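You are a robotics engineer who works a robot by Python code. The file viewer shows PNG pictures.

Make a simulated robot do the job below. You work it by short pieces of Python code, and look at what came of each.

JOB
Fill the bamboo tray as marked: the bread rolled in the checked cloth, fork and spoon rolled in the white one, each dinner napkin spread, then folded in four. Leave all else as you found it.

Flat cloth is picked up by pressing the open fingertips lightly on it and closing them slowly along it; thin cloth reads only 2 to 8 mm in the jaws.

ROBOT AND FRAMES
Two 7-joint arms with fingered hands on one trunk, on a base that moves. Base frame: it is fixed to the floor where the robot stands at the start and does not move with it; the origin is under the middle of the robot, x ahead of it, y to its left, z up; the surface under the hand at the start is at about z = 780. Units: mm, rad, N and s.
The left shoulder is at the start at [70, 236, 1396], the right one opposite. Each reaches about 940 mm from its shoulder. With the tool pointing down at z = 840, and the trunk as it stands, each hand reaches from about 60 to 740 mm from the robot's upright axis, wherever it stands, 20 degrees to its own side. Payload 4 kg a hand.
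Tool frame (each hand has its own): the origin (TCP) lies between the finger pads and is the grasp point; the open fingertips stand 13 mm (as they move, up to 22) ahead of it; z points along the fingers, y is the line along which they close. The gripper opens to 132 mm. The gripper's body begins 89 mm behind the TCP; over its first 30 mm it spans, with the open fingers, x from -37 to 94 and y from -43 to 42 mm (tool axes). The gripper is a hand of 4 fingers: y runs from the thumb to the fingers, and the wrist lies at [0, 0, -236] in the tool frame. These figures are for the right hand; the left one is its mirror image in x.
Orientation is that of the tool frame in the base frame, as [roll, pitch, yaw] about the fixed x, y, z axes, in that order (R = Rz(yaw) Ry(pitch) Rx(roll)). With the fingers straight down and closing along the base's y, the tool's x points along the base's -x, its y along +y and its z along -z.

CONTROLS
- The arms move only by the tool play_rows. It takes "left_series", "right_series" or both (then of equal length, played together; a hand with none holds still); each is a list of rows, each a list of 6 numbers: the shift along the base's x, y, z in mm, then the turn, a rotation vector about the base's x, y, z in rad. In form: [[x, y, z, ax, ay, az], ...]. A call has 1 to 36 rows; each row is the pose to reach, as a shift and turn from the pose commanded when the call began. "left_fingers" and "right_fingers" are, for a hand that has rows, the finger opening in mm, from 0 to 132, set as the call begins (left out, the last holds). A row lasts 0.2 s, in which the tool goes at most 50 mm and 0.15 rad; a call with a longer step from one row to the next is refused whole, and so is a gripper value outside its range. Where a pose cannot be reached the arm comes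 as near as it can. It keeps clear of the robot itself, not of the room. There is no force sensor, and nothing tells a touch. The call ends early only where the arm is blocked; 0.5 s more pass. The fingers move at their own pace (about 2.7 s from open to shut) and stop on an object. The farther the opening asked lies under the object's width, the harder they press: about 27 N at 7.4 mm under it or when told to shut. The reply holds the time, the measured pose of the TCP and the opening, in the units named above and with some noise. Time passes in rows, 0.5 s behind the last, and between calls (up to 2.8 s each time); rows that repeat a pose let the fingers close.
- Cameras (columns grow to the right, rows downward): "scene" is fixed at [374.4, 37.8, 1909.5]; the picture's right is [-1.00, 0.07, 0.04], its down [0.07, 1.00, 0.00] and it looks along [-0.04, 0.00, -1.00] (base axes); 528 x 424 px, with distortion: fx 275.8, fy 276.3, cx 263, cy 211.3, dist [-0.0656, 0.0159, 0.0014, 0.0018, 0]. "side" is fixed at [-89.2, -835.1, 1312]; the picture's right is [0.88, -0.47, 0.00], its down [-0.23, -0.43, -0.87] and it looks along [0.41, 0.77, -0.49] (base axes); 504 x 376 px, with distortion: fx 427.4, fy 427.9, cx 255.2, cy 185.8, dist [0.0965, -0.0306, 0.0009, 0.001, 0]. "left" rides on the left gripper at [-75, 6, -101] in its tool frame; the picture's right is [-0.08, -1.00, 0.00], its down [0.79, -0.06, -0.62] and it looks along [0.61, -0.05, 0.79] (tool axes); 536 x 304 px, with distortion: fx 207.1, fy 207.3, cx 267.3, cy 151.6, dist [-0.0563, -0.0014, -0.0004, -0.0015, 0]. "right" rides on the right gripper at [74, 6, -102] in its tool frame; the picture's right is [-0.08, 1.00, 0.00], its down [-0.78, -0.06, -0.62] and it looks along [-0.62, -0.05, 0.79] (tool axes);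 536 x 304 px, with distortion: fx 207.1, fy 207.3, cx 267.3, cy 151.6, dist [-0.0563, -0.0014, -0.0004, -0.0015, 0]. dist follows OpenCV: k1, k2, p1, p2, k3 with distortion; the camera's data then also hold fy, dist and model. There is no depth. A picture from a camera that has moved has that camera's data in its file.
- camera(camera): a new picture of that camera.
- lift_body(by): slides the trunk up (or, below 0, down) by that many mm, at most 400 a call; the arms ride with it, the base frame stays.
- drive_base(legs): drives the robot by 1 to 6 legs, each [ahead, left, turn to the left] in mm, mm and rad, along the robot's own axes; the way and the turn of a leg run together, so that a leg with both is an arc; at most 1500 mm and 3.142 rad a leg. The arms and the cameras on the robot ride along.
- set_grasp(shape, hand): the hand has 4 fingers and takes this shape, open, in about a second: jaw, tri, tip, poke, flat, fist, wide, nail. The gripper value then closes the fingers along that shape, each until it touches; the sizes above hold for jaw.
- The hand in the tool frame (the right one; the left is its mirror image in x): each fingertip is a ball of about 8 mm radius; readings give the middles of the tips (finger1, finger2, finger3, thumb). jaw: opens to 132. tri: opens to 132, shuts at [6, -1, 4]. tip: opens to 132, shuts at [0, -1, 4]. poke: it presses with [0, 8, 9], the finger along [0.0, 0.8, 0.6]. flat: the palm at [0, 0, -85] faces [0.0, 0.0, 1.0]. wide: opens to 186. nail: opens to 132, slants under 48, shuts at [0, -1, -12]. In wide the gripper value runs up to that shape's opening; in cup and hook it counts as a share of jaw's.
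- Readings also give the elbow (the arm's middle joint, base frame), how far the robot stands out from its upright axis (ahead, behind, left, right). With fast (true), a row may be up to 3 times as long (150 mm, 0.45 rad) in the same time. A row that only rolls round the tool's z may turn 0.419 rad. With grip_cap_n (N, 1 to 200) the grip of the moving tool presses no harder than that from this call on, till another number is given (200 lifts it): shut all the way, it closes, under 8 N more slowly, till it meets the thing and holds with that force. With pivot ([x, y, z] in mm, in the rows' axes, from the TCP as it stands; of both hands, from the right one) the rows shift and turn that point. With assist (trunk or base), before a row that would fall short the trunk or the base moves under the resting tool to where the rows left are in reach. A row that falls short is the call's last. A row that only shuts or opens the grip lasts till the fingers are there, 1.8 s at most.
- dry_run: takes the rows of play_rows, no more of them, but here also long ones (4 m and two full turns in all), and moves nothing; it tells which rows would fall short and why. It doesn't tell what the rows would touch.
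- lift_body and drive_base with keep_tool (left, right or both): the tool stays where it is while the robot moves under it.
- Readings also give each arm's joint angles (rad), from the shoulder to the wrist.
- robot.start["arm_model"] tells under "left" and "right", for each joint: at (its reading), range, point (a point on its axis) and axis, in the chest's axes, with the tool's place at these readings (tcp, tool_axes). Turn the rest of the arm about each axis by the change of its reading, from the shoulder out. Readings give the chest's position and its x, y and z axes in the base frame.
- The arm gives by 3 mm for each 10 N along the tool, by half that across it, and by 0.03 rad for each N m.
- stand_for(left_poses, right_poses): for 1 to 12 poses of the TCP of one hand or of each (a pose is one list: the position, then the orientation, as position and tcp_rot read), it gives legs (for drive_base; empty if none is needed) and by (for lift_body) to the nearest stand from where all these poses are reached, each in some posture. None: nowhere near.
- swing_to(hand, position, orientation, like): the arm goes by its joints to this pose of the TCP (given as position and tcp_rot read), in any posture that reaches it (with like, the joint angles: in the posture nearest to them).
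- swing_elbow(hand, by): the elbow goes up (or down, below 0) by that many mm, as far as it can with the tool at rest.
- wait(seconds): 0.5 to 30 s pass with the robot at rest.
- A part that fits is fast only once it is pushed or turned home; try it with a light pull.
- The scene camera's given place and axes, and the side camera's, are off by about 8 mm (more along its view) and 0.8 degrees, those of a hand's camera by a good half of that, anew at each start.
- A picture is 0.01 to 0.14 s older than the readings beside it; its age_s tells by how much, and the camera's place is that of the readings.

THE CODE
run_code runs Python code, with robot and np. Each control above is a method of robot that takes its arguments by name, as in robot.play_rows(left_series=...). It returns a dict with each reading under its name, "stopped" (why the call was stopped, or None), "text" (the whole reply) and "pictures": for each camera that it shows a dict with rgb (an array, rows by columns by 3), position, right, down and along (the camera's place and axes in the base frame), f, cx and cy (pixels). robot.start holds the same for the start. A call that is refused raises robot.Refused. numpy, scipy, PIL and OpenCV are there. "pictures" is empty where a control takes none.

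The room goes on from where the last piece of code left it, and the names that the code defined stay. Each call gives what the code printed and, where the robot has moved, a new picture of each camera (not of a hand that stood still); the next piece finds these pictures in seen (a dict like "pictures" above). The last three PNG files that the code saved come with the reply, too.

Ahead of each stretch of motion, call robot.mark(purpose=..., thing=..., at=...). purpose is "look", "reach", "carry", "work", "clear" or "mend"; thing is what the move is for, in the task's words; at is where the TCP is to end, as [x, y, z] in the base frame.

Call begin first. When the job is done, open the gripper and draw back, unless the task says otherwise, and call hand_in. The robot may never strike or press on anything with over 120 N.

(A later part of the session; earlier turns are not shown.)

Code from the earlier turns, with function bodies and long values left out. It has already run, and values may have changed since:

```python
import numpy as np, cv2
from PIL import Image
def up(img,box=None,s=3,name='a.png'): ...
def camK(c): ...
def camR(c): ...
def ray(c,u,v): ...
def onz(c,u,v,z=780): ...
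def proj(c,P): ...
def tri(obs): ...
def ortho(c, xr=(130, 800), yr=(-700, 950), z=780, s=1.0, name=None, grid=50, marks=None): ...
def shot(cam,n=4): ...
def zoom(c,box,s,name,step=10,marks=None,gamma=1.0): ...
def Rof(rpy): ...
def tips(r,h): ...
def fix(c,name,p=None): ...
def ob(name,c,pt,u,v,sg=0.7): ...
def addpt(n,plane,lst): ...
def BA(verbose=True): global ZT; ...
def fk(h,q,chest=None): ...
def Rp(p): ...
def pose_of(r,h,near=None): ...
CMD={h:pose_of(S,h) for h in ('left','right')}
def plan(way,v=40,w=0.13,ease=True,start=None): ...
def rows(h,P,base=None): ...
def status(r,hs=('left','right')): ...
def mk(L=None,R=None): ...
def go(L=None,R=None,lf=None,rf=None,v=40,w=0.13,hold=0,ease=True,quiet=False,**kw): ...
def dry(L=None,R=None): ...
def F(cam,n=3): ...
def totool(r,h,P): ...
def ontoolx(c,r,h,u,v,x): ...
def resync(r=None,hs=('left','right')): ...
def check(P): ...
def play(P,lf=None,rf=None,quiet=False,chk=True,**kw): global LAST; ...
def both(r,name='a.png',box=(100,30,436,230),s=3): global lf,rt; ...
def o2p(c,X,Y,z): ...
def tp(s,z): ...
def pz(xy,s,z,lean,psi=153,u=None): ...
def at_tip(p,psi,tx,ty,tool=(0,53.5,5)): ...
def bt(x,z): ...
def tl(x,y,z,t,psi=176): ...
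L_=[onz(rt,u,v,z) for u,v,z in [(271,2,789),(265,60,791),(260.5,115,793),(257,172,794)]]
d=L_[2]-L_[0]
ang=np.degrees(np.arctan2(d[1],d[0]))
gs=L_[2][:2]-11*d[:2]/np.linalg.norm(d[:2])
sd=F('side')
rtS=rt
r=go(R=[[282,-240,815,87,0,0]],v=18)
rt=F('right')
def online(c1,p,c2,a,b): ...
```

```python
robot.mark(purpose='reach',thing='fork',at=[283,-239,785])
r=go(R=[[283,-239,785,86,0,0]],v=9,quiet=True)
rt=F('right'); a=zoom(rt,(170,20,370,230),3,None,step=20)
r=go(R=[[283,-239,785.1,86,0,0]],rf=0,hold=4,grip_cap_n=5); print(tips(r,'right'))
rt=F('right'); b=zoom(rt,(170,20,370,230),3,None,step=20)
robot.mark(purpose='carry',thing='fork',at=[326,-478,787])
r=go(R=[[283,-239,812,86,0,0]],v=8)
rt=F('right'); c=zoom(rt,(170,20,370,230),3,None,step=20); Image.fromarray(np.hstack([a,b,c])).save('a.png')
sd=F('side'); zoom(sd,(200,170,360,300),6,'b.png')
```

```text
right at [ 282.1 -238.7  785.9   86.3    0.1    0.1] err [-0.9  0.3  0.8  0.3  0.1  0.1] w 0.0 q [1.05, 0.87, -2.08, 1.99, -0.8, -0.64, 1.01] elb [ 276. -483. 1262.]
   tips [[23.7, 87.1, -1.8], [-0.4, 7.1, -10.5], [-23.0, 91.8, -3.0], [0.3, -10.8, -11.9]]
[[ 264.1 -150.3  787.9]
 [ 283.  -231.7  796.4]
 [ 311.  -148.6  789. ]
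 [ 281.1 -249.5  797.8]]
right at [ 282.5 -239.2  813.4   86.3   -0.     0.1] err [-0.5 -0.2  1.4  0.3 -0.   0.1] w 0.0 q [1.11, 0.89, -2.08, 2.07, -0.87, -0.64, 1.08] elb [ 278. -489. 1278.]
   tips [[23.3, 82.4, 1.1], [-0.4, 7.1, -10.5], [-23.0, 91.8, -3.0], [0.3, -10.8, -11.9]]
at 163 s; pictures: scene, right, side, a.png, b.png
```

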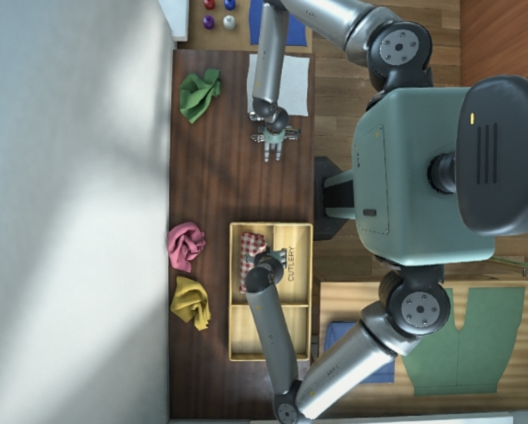

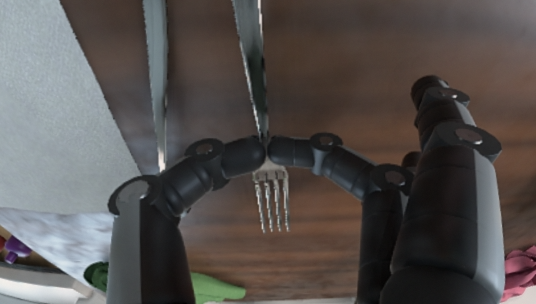

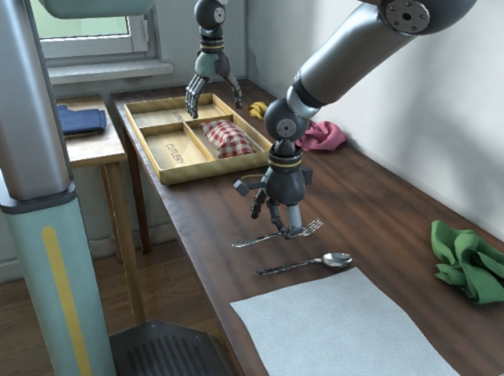

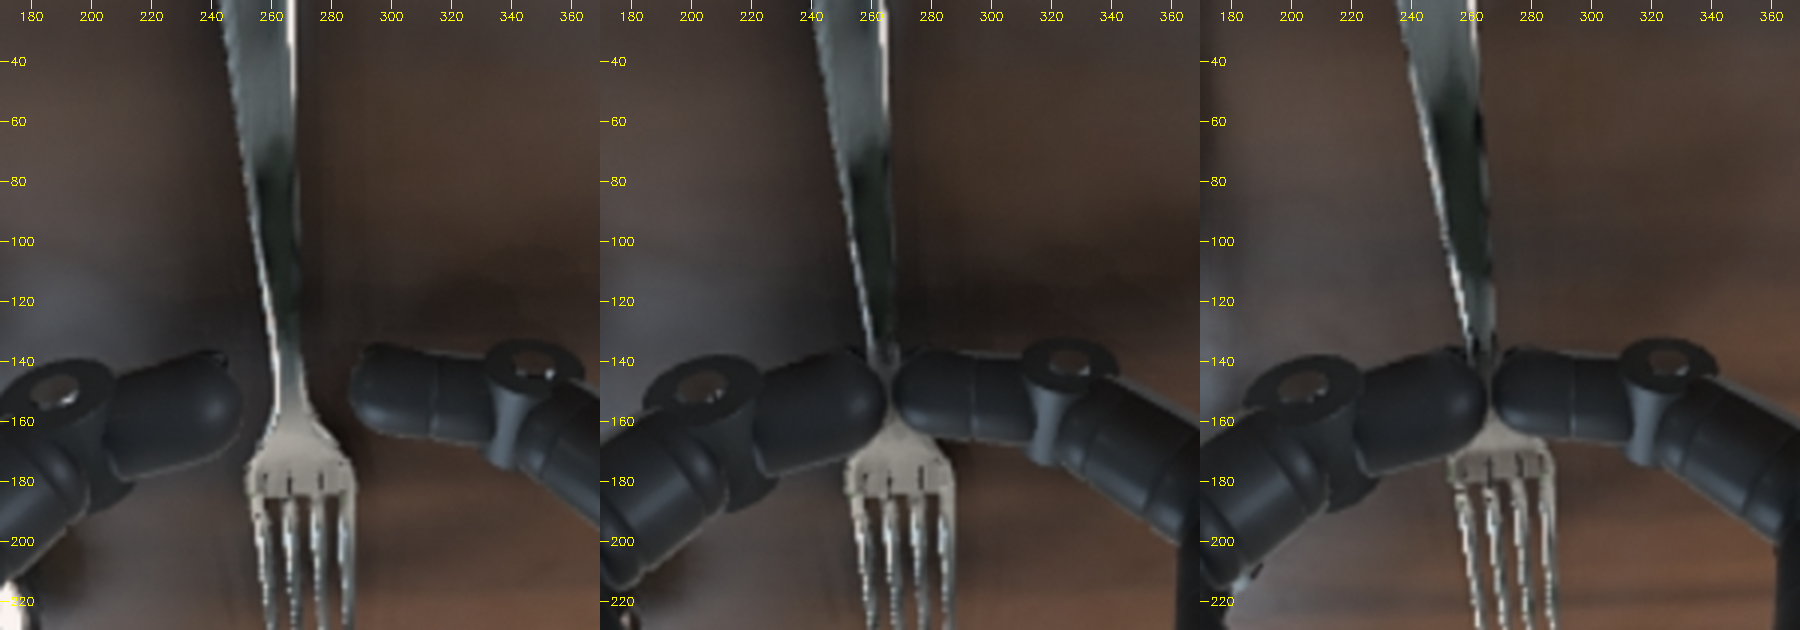

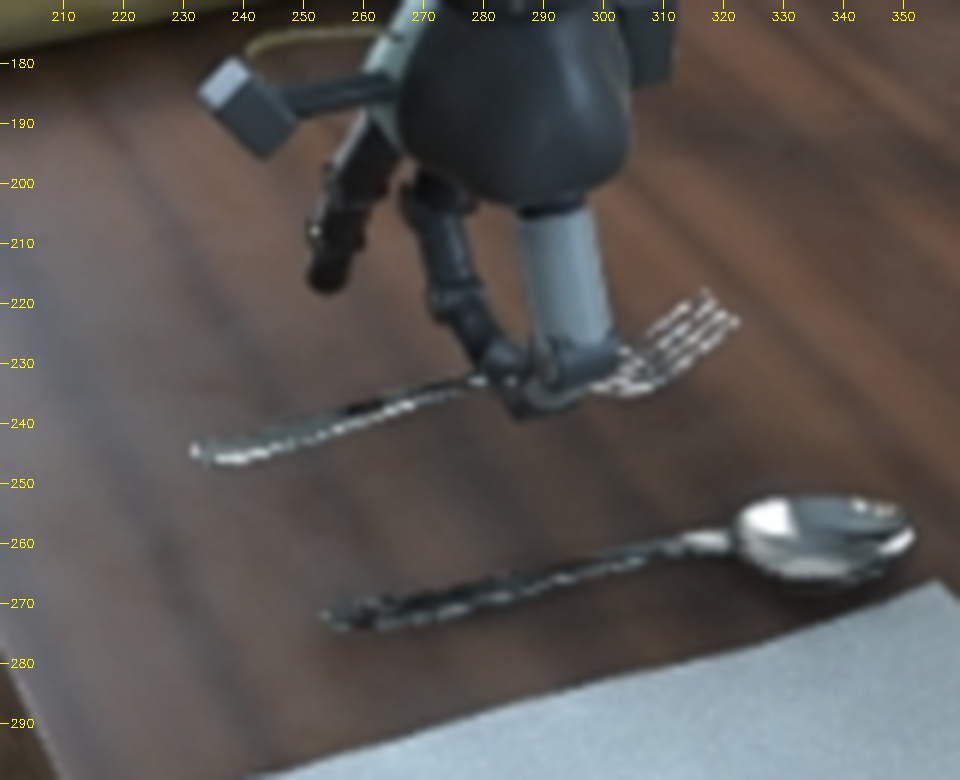

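```python
r=go(R=[[295,-290,840,100,0,0],[322,-420,842,150,0,3],[331,-468,812,175,0.5,7]],v=[18,24,16],w=0.1)
rt=F('right'); zoom(rt,(100,0,440,260),3,'a.png',step=20)
sc=F('scene',6); ortho(sc,xr=(80,420),yr=(-640,-280),z=785,s=2.5,grid=25,name='b.png')
sd=F('side'); zoom(sd,(260,200,504,376),5,'c.png')
```

```text
right at [ 330.7 -468.   811.9  175.3    0.3    7. ] err [-0.3  0.  -0.1  0.3 -0.2 -0. ] w 0.0 q [1.28, 1.23, -2.16, 1.67, -0.83, -0.12, -1.08] elb [ 199. -556. 1338.]
   tips [[23.3, 82.4, 1.1], [-0.4, 7.1, -10.5], [-23.0, 91.8, -3.0], [0.3, -10.8, -11.9]]
at 167 s; pictures: scene, right, side, a.png, b.png, c.png
```

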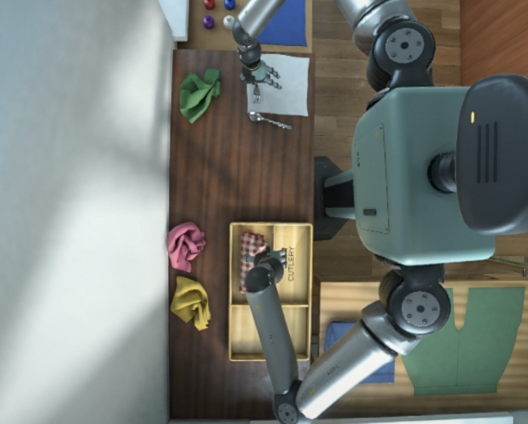

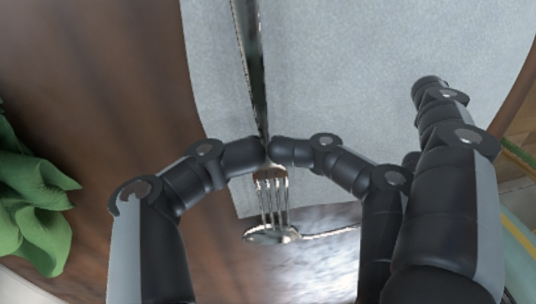

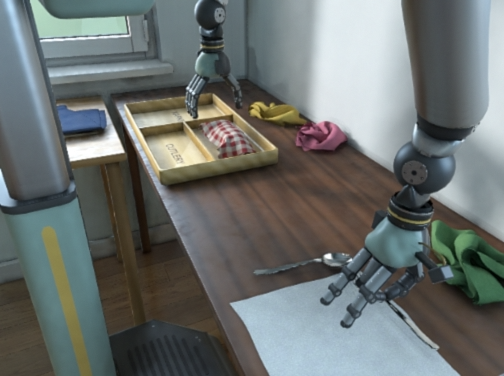

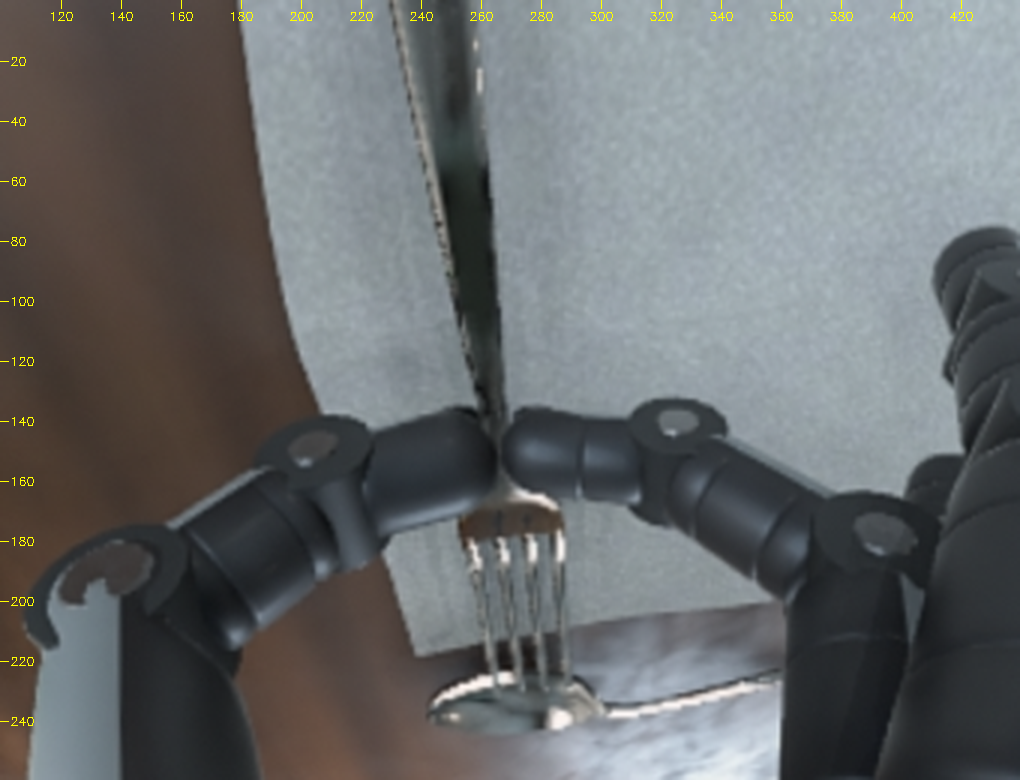

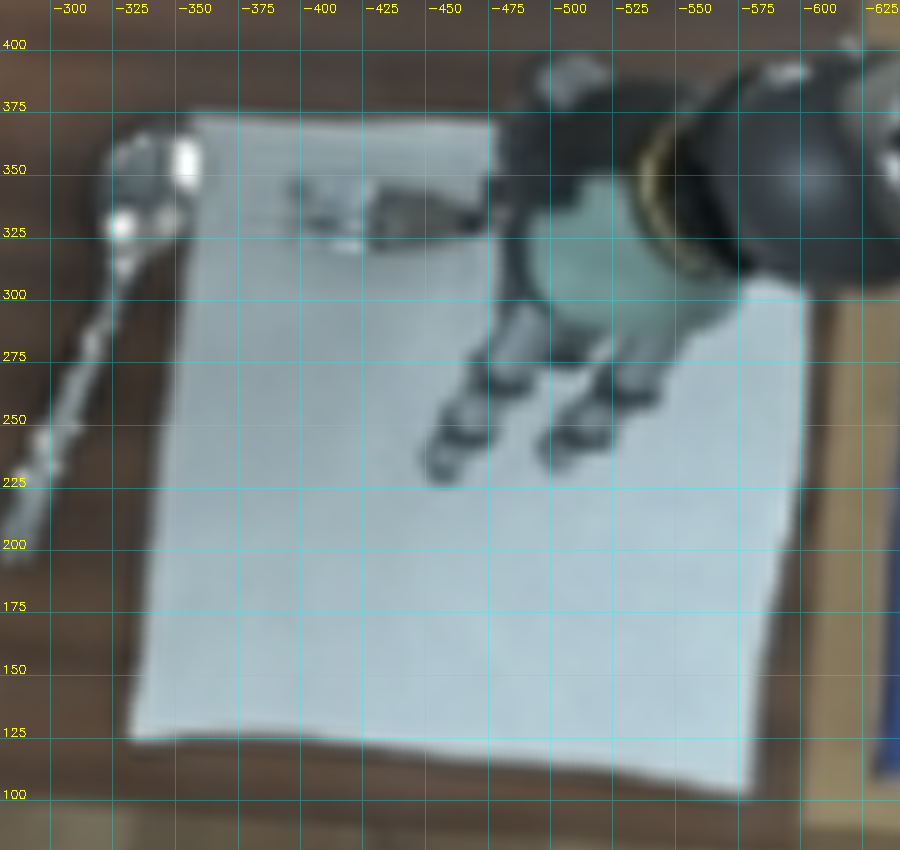

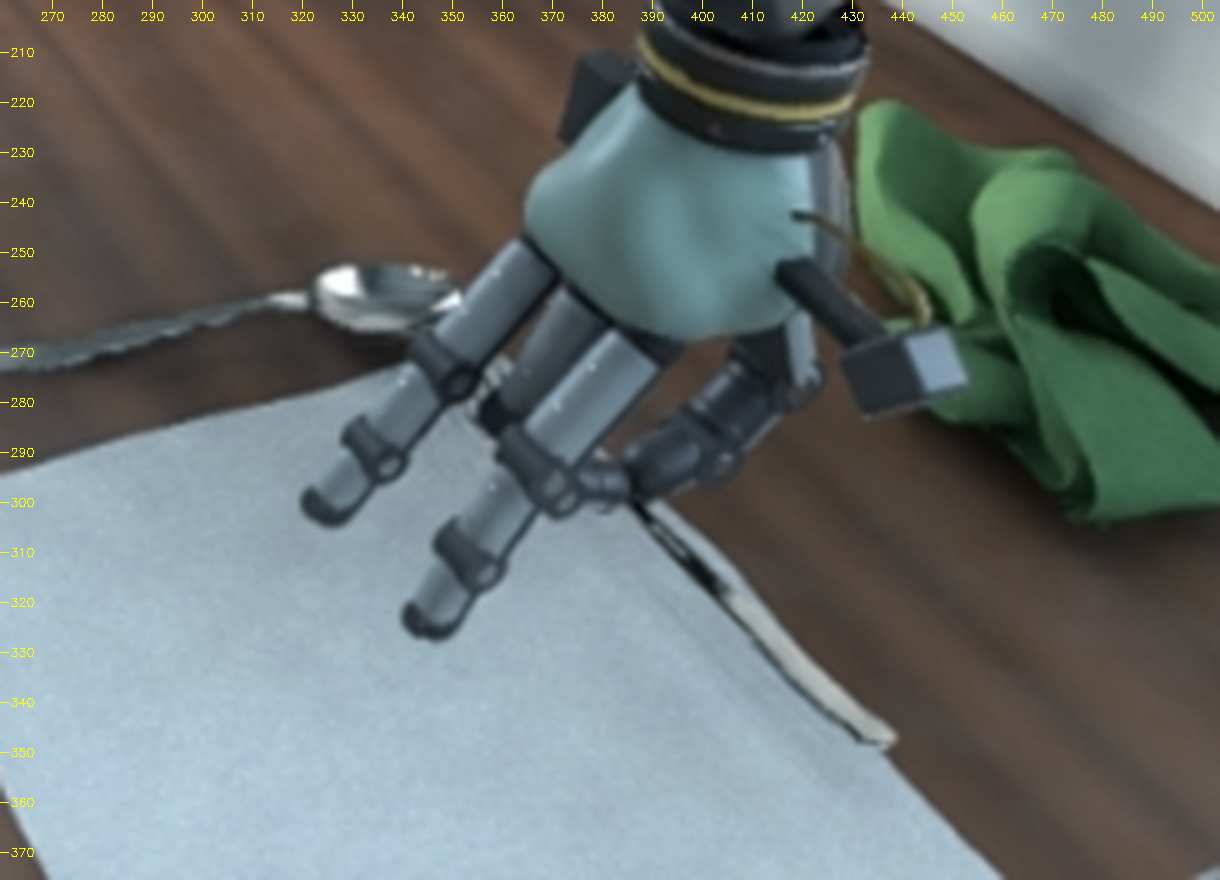

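```python
print(CMD)
import inspect
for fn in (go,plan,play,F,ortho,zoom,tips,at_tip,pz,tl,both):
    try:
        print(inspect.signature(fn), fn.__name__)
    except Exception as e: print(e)
cs=F('scene',4); cd=F('side',4); cr=F('right',3)
ortho(cs,(80,730),(-650,100),781,1.4,'o1.png',50)
zoom(cd,(150,80,504,330),3,'s1.png')
zoom(cr,(0,0,536,304),2,'r1.png')
```

```text
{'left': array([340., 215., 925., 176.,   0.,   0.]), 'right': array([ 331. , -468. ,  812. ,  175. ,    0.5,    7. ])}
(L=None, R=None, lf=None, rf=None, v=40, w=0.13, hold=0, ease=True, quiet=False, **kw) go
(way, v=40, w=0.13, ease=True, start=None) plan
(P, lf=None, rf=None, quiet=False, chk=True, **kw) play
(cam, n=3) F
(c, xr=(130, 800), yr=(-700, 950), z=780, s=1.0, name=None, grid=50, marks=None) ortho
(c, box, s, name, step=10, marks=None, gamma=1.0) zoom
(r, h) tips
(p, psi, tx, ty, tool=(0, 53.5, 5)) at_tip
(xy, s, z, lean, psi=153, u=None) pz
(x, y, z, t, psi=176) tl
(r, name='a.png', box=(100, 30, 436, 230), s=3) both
at 167 s; pictures: o1.png, s1.png, r1.png
```

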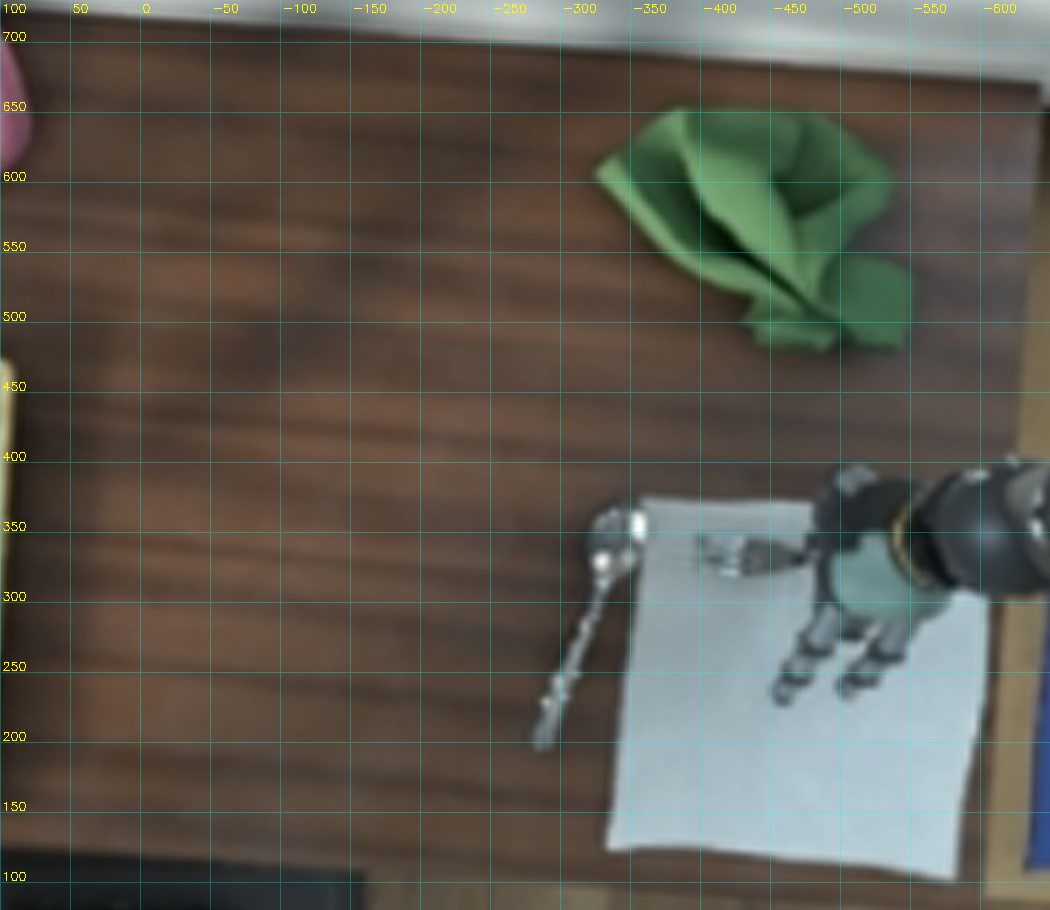

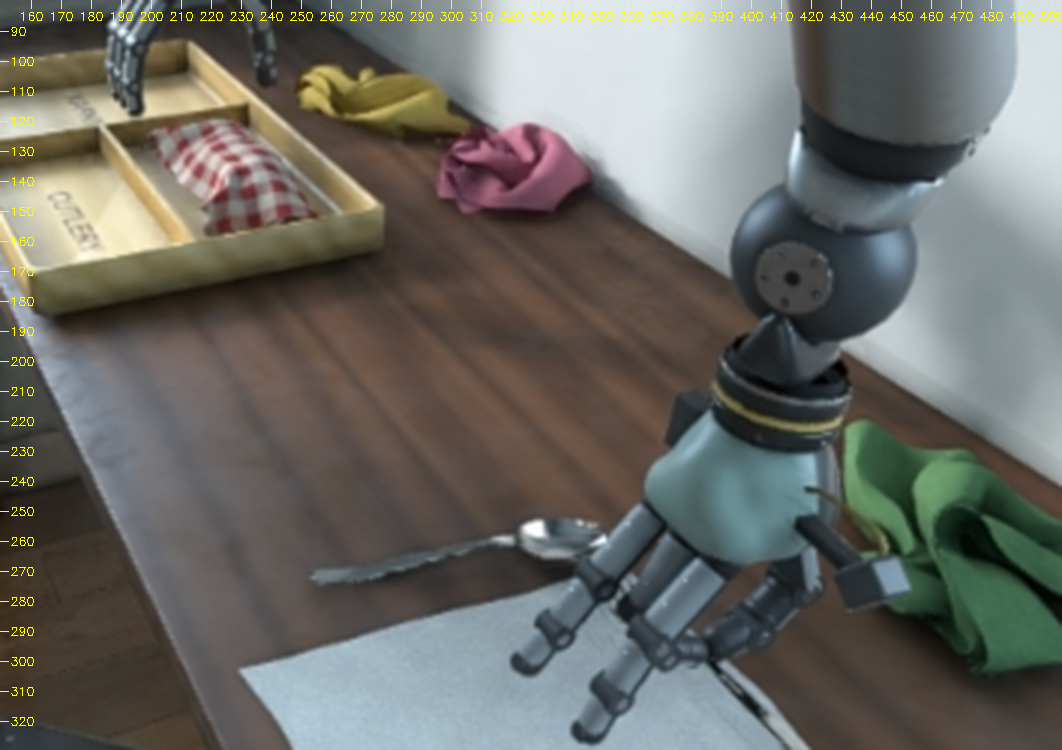

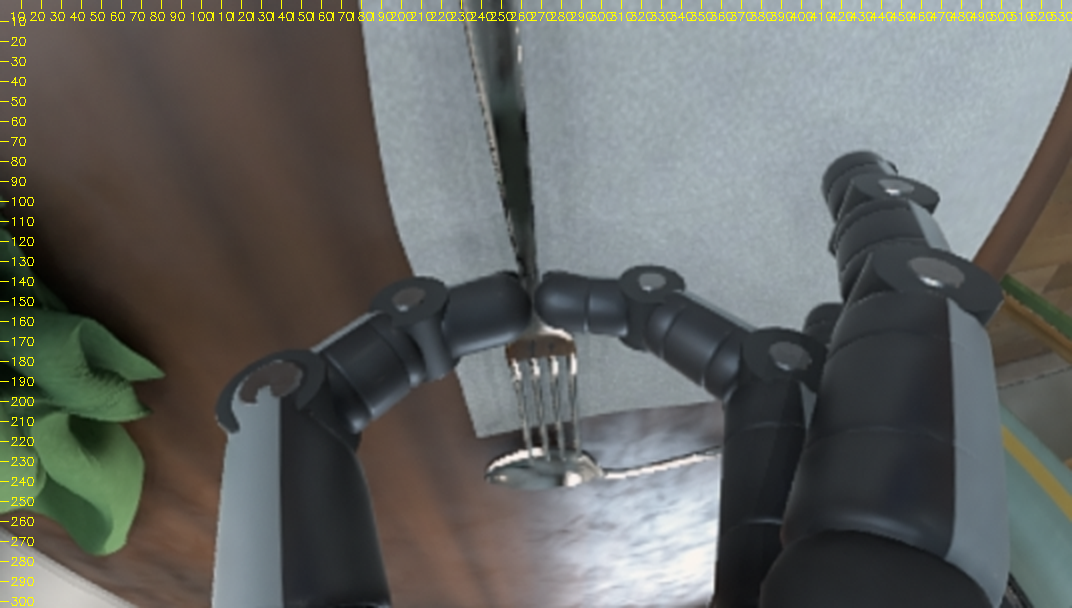

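```python
robot.mark(purpose='carry',thing='fork',at=[331,-468,790])
r=go(R=[[331,-468,790,175,0.5,7]],v=10)
print(tips(r,'right'))
cd=F('side',3); cr=F('right',3)
zoom(cd,(280,230,504,376),4,'s1.png')
zoom(cr,(100,0,500,304),2.5,'r1.png')
```

```text
right at [ 330.6 -467.1  791.6  175.3    0.3    7. ] err [-0.4  0.9  1.6  0.3 -0.2 -0. ] w 0.0 q [1.23, 1.18, -2.16, 1.61, -0.77, -0.11, -1.08] elb [ 211. -546. 1326.]
   tips [[23.3, 82.4, 1.1], [-0.4, 7.1, -10.5], [-23.0, 91.8, -3.0], [0.3, -10.8, -11.9]]
[[ 247.1 -483.6  800.6]
 [ 324.9 -466.2  802.9]
 [ 242.  -436.8  805.6]
 [ 342.7 -468.3  802.1]]
at 168 s; pictures: scene, right, side, s1.png, r1.png
```

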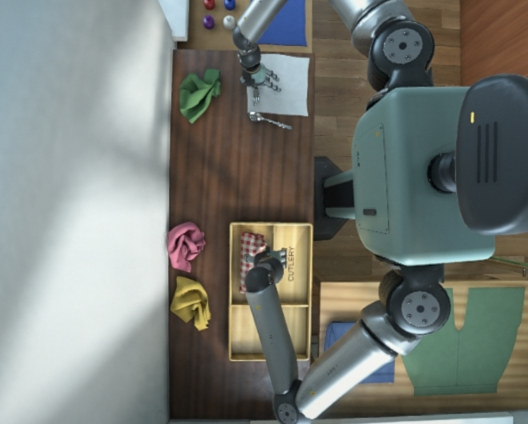

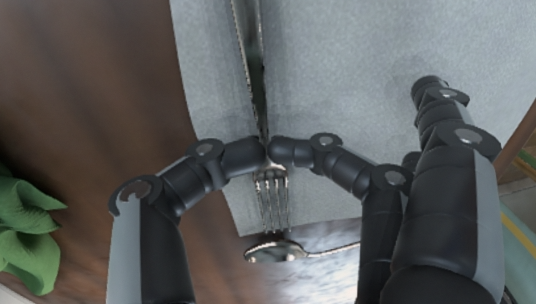

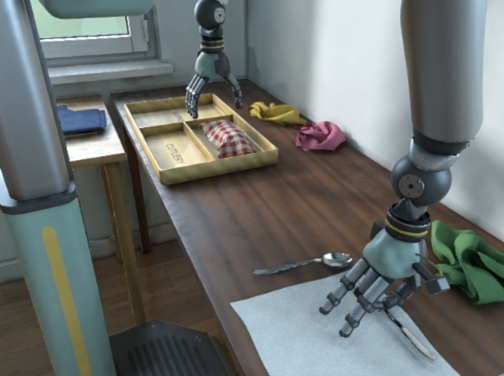

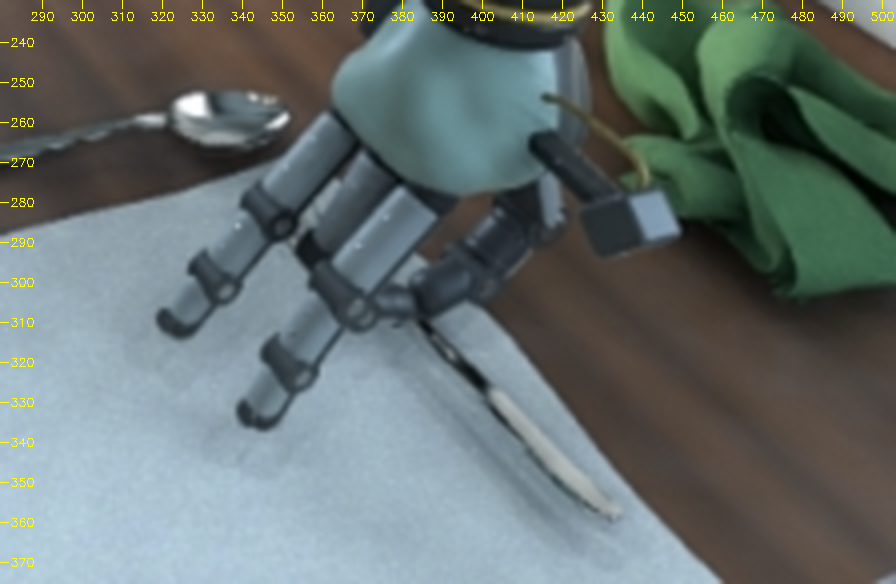

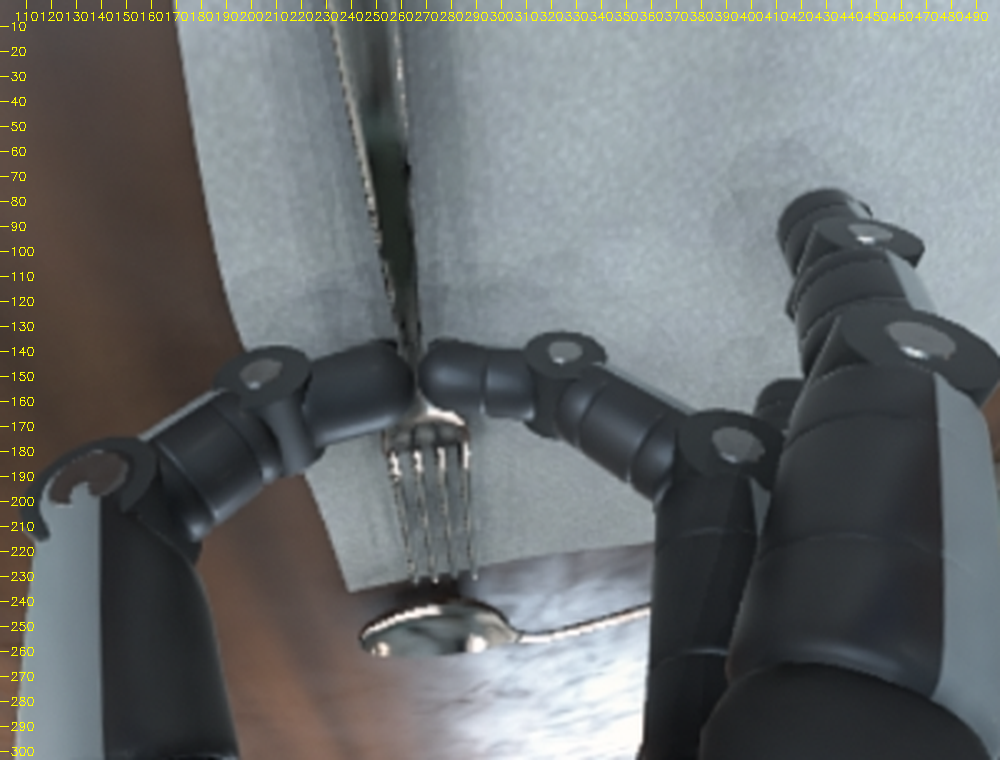

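```python
robot.mark(purpose='carry',thing='fork',at=[331,-468,788])
r=go(R=[[331,-468,787.5,175,0.5,7]],v=10,quiet=True)
robot.mark(purpose='clear',thing='fork',at=[331,-468,815])
r=go(R=[[331,-468,787.5,175,0.5,7]],rf=18,hold=2,quiet=True)
robot.mark(purpose='reach',thing='spoon',at=[306,-321.3,802])
r=go(R=[[331,-468,815,175,0.5,7],[322,-410,835,130,0,3],[306,-321.3,822,71.5,0,0],[306,-321.3,803,71.5,0,0]],v=[15,40,40,15])
print(tips(r,'right'))
cs=F('scene',4);cd=F('side',3); cr=F('right',3)
ortho(cs,(80,450),(-650,-200),785,2.2,'o1.png',50)
zoom(cd,(230,180,504,376),3.5,'s1.png')
zoom(cr,(100,0,500,304),2.5,'r1.png',marks=None)
```

```text
right at [ 305.9 -321.2  803.4   71.7   -0.1    0.3] err [-0.1  0.1  0.4  0.2 -0.1  0.3] w 17.0 q [1.02, 1.11, -1.94, 1.97, -0.81, -0.52, 1.01] elb [ 216. -535. 1292.]
   tips [[22.5, 102.3, -12.4], [0.3, 16.9, -10.3], [-23.5, 98.4, -9.2], [0.2, -18.7, -12.4]]
[[ 316.7 -217.   815.6]
 [ 311.  -305.1  813.7]
 [ 359.2 -235.2  812.2]
 [ 299.9 -338.9  815.8]]
at 176 s; pictures: scene, right, side, o1.png, s1.png, r1.png
```

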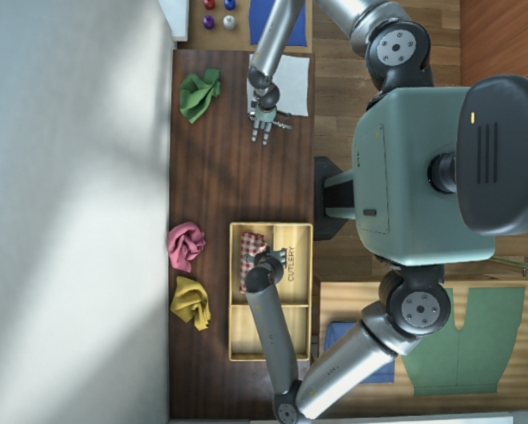

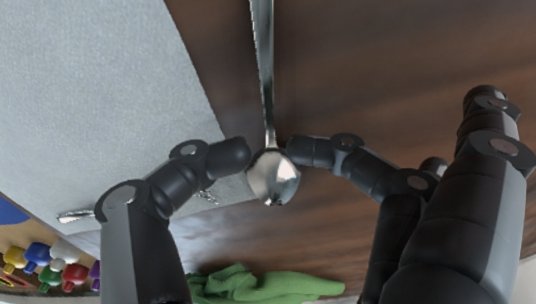

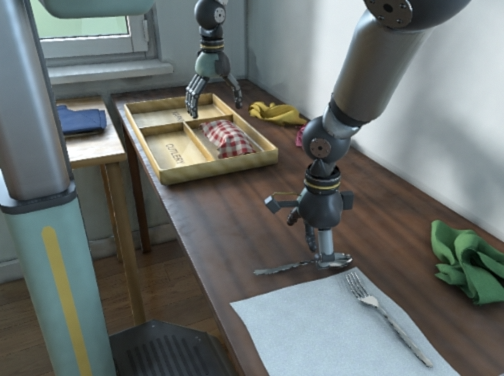

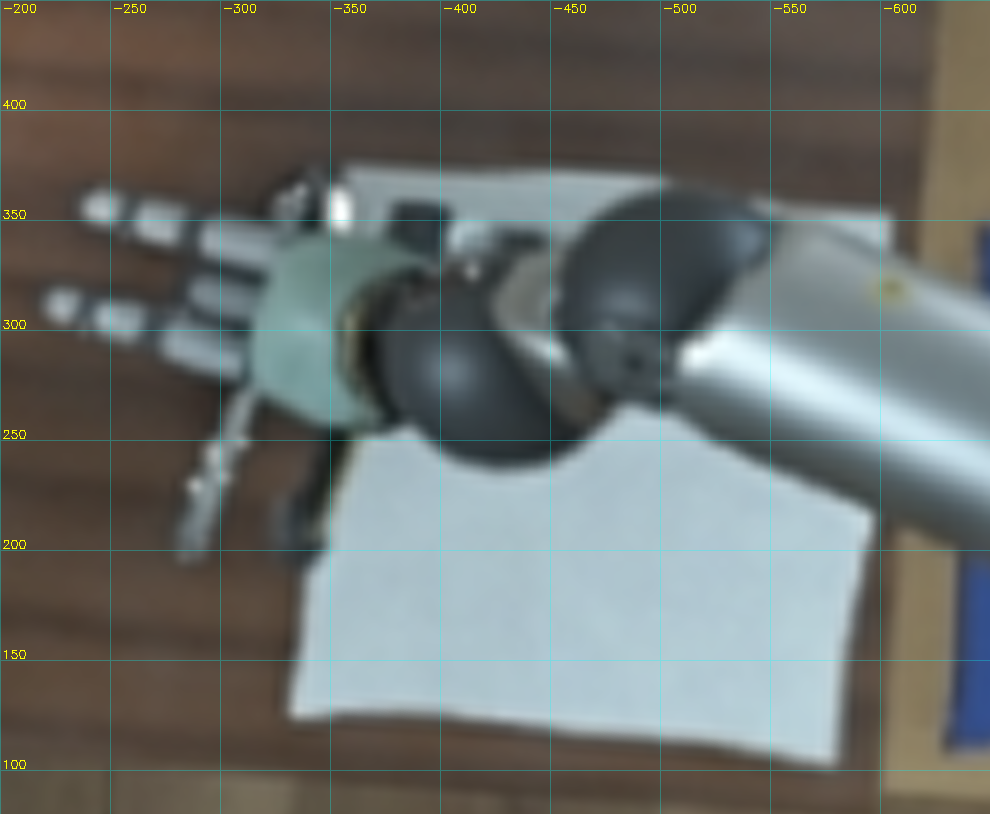

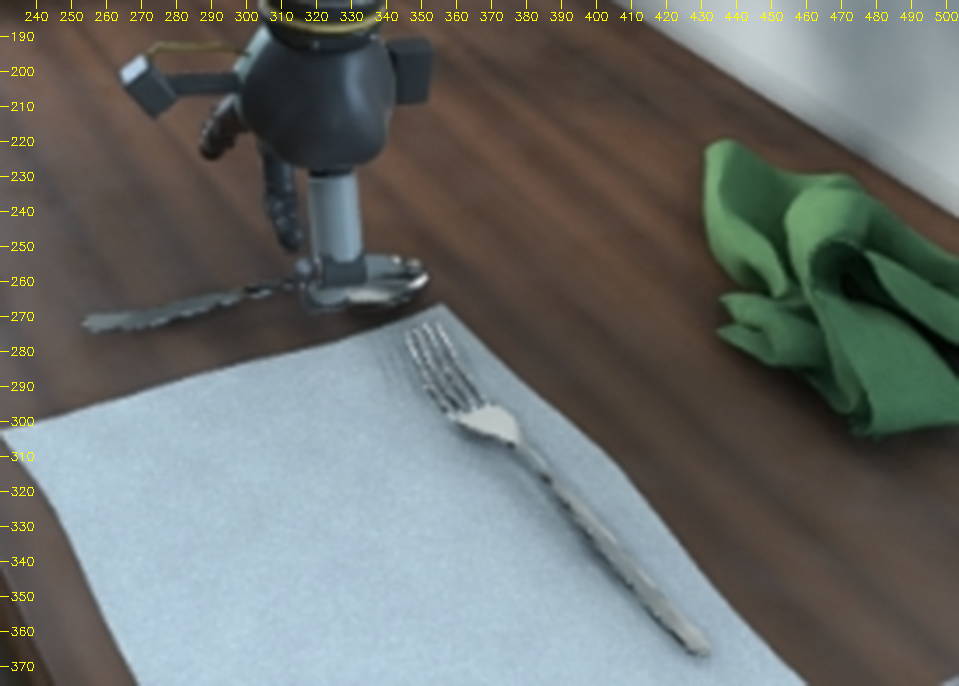

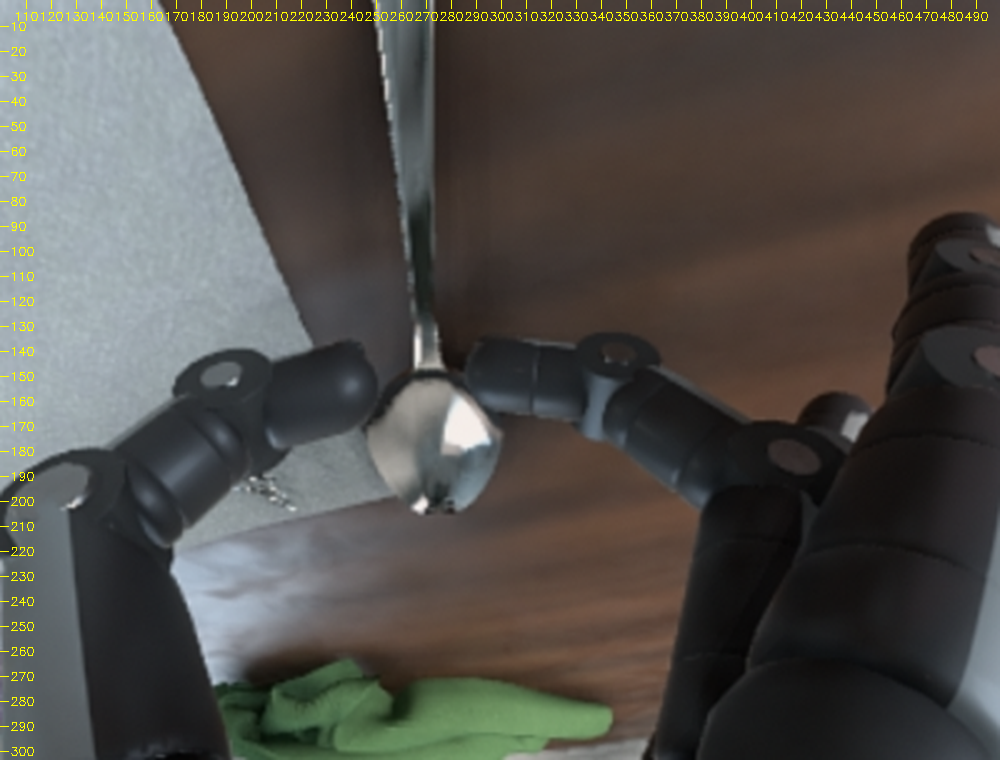

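```python
for z in (790,794,797):
    print(z,onz(cr,270.5,146,z).round(1),onz(cr,269.5,130,z).round(1),onz(cr,267,90,z).round(1))
print('fork tines',onz(cd,351,273,796).round(1),'end',onz(cd,430,366,784).round(1),'neck',onz(cd,379,308,793).round(1))
print('cloth FL',onz(cd,356,267,782).round(1))
print(tri([(cr,210,199),(cd,351,273)]))
```

```text
790 [ 321.  -327.2  790. ] [ 309. -323.  790.] [ 284.  -314.1  790. ]
794 [ 318.3 -326.2  794. ] [ 306.7 -322.1  794. ] [ 282.6 -313.5  794. ]
797 [ 316.3 -325.3  797. ] [ 305.  -321.4  797. ] [ 281.5 -313.   797. ]
fork tines [ 343.3 -381.   796. ] end [ 326.7 -575.8  784. ] neck [ 331.9 -465.9  793. ]
cloth FL [ 374.  -359.9  782. ]
(array([ 340.1, -385.1,  801.6]), [1.0662071296346505, 1.0662071296346916])
at 176 s; pictures: none, as the robot has not moved
```

```python
robot.mark(purpose='reach',thing='spoon',at=[306,-321.3,786])
r=go(R=[[306.3,-321.3,785.5,71.5,0,0]],v=10,quiet=True)
r=go(R=[[306.3,-321.3,785.5,71.5,0,0]],rf=0,hold=3,grip_cap_n=5)
print(tips(r,'right'))
cr0=F('right',2)
zoom(cr0,(150,50,400,250),3,'r0.png')
```

```text
right at [ 305.1 -322.   787.    71.5    0.3    0.4] err [-1.2 -0.7  1.5  0.   0.3  0.4] w 1.0 q [0.99, 1.09, -1.95, 1.92, -0.76, -0.52, 0.97] elb [ 221. -529. 1285.]
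   tips [[22.8, 85.1, -0.6], [0.1, 7.2, -10.5], [-22.9, 88.1, -0.8], [0.1, -11.3, -12.6]]
[[ 310.5 -234.1  788.1]
 [ 307.4 -315.2  797.5]
 [ 354.8 -245.7  787.9]
 [ 301.5 -332.8  799.6]]
at 180 s; pictures: scene, right, side, r0.png
```

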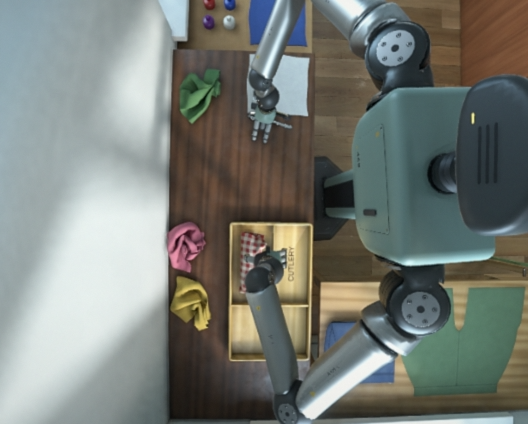

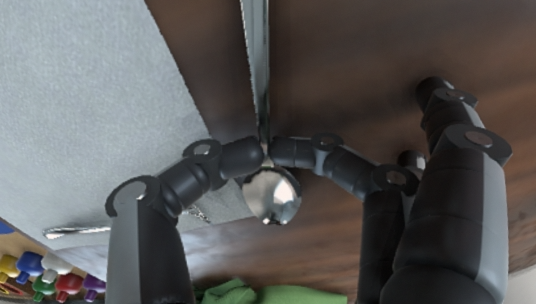

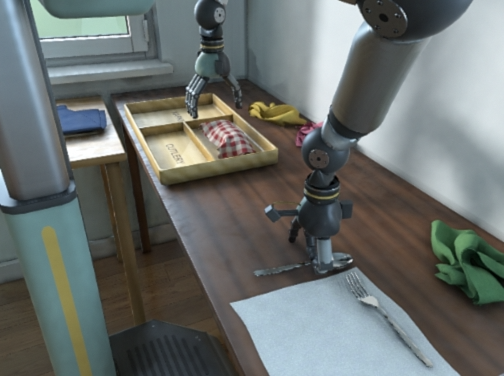

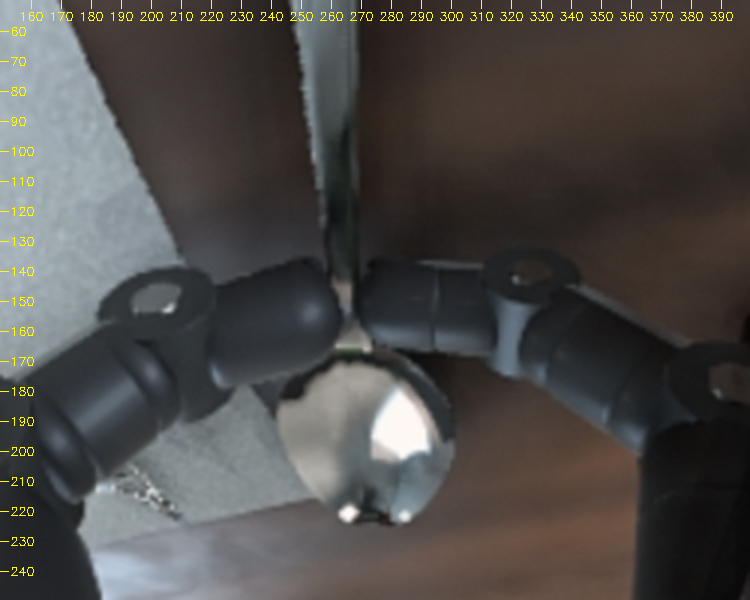

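```python
robot.mark(purpose='carry',thing='spoon',at=[306,-321,812])
r=go(R=[[306.3,-321.3,810,71.5,0,0]],v=7)
print(tips(r,'right'))
cr=F('right',2); cd=F('side',3)
zoom(cr,(150,50,400,250),3,'r0.png')
zoom(cd,(230,180,404,320),5,'s1.png')
```

```text
right at [ 305.6 -322.   809.6   71.7    0.1    0.3] err [-0.7 -0.7 -0.4  0.2  0.1  0.3] w 0.0 q [1.05, 1.12, -1.96, 1.99, -0.82, -0.52, 1.02] elb [ 219. -535. 1296.]
   tips [[22.8, 81.9, 0.7], [0.3, 5.6, -10.5], [-22.9, 88.1, -0.8], [0.1, -10.4, -12.7]]
[[ 309.7 -237.1  809. ]
 [ 307.1 -316.6  820.1]
 [ 355.  -245.6  810.2]
 [ 302.3 -331.9  822.3]]
at 181 s; pictures: scene, right, side, r0.png, s1.png
```

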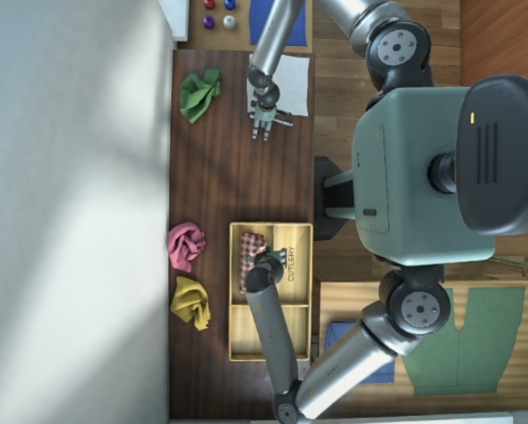

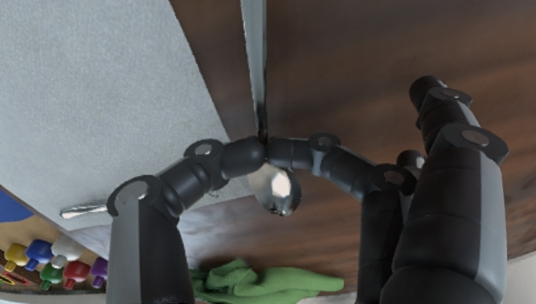

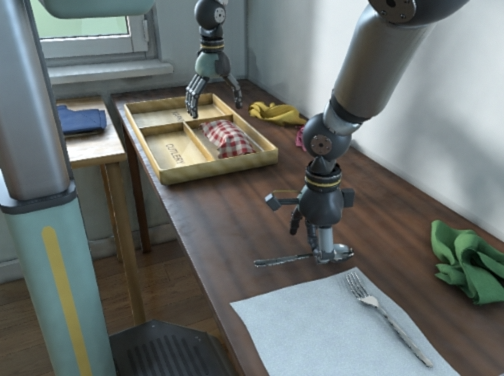

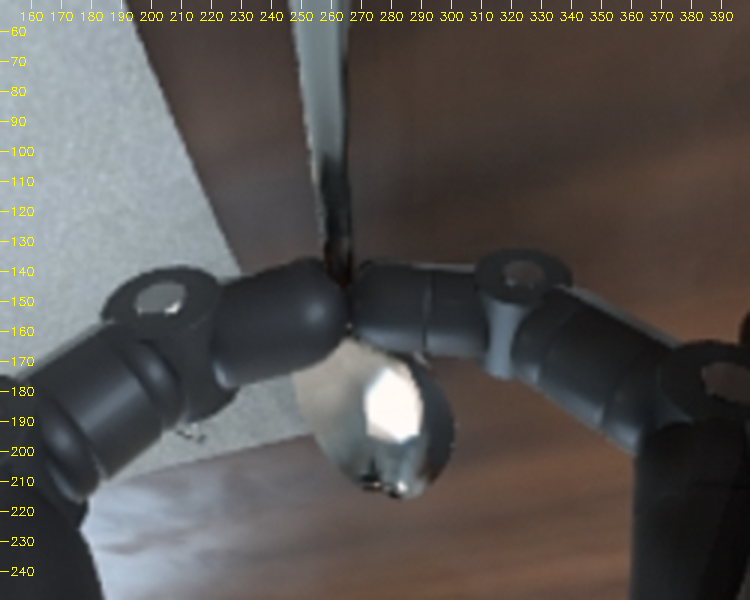

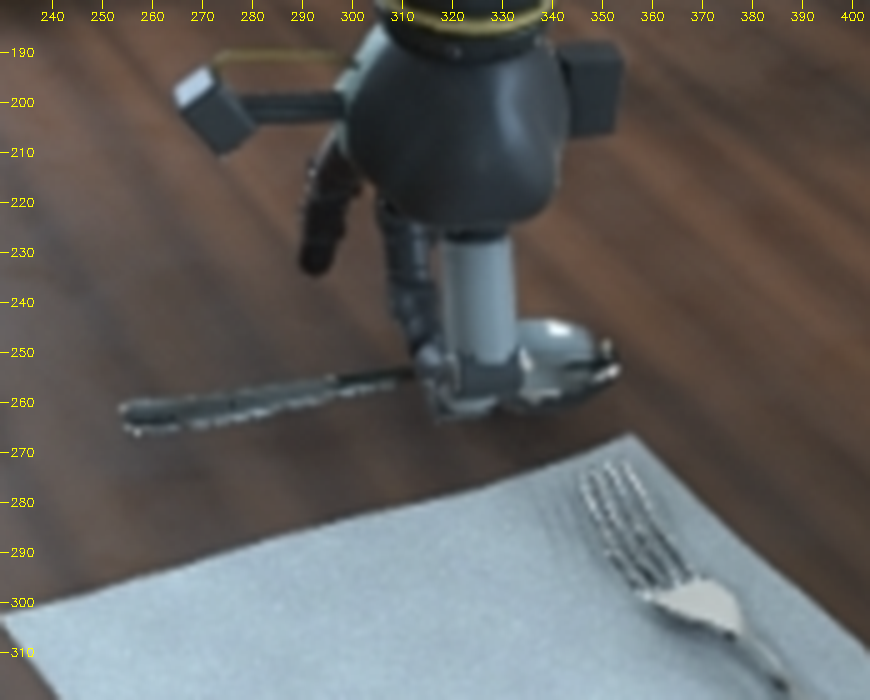

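```python
robot.mark(purpose='carry',thing='spoon',at=[330,-458,806])
r=go(R=[[308,-335,822,80,0,0],[320,-400,826,128,0,2],[329,-455,819,172,0,4],[330,-458,808,175,0,5]],v=14,w=0.09)
print(tips(r,'right'))
cr=F('right',2); cd=F('side',3)
zoom(cr,(150,0,400,280),3,'r0.png')
zoom(cd,(300,220,474,376),5,'s1.png')
```

```text
right at [ 328.2 -458.   808.7  175.2   -0.1    4.9] err [-1.8  0.   0.7  0.2 -0.1 -0.1] w 0.0 q [1.25, 1.24, -2.15, 1.71, -0.79, -0.18, -1.06] elb [ 195. -557. 1335.]
   tips [[22.8, 81.9, 0.7], [0.6, 5.8, -10.4], [-22.9, 83.7, 0.7], [-0.3, -12.3, -12.9]]
[[ 244.9 -473.8  815.2]
 [ 323.3 -458.1  819.6]
 [ 247.  -428.1  815. ]
 [ 341.5 -458.7  820.5]]
at 187 s; pictures: scene, right, side, r0.png, s1.png
```

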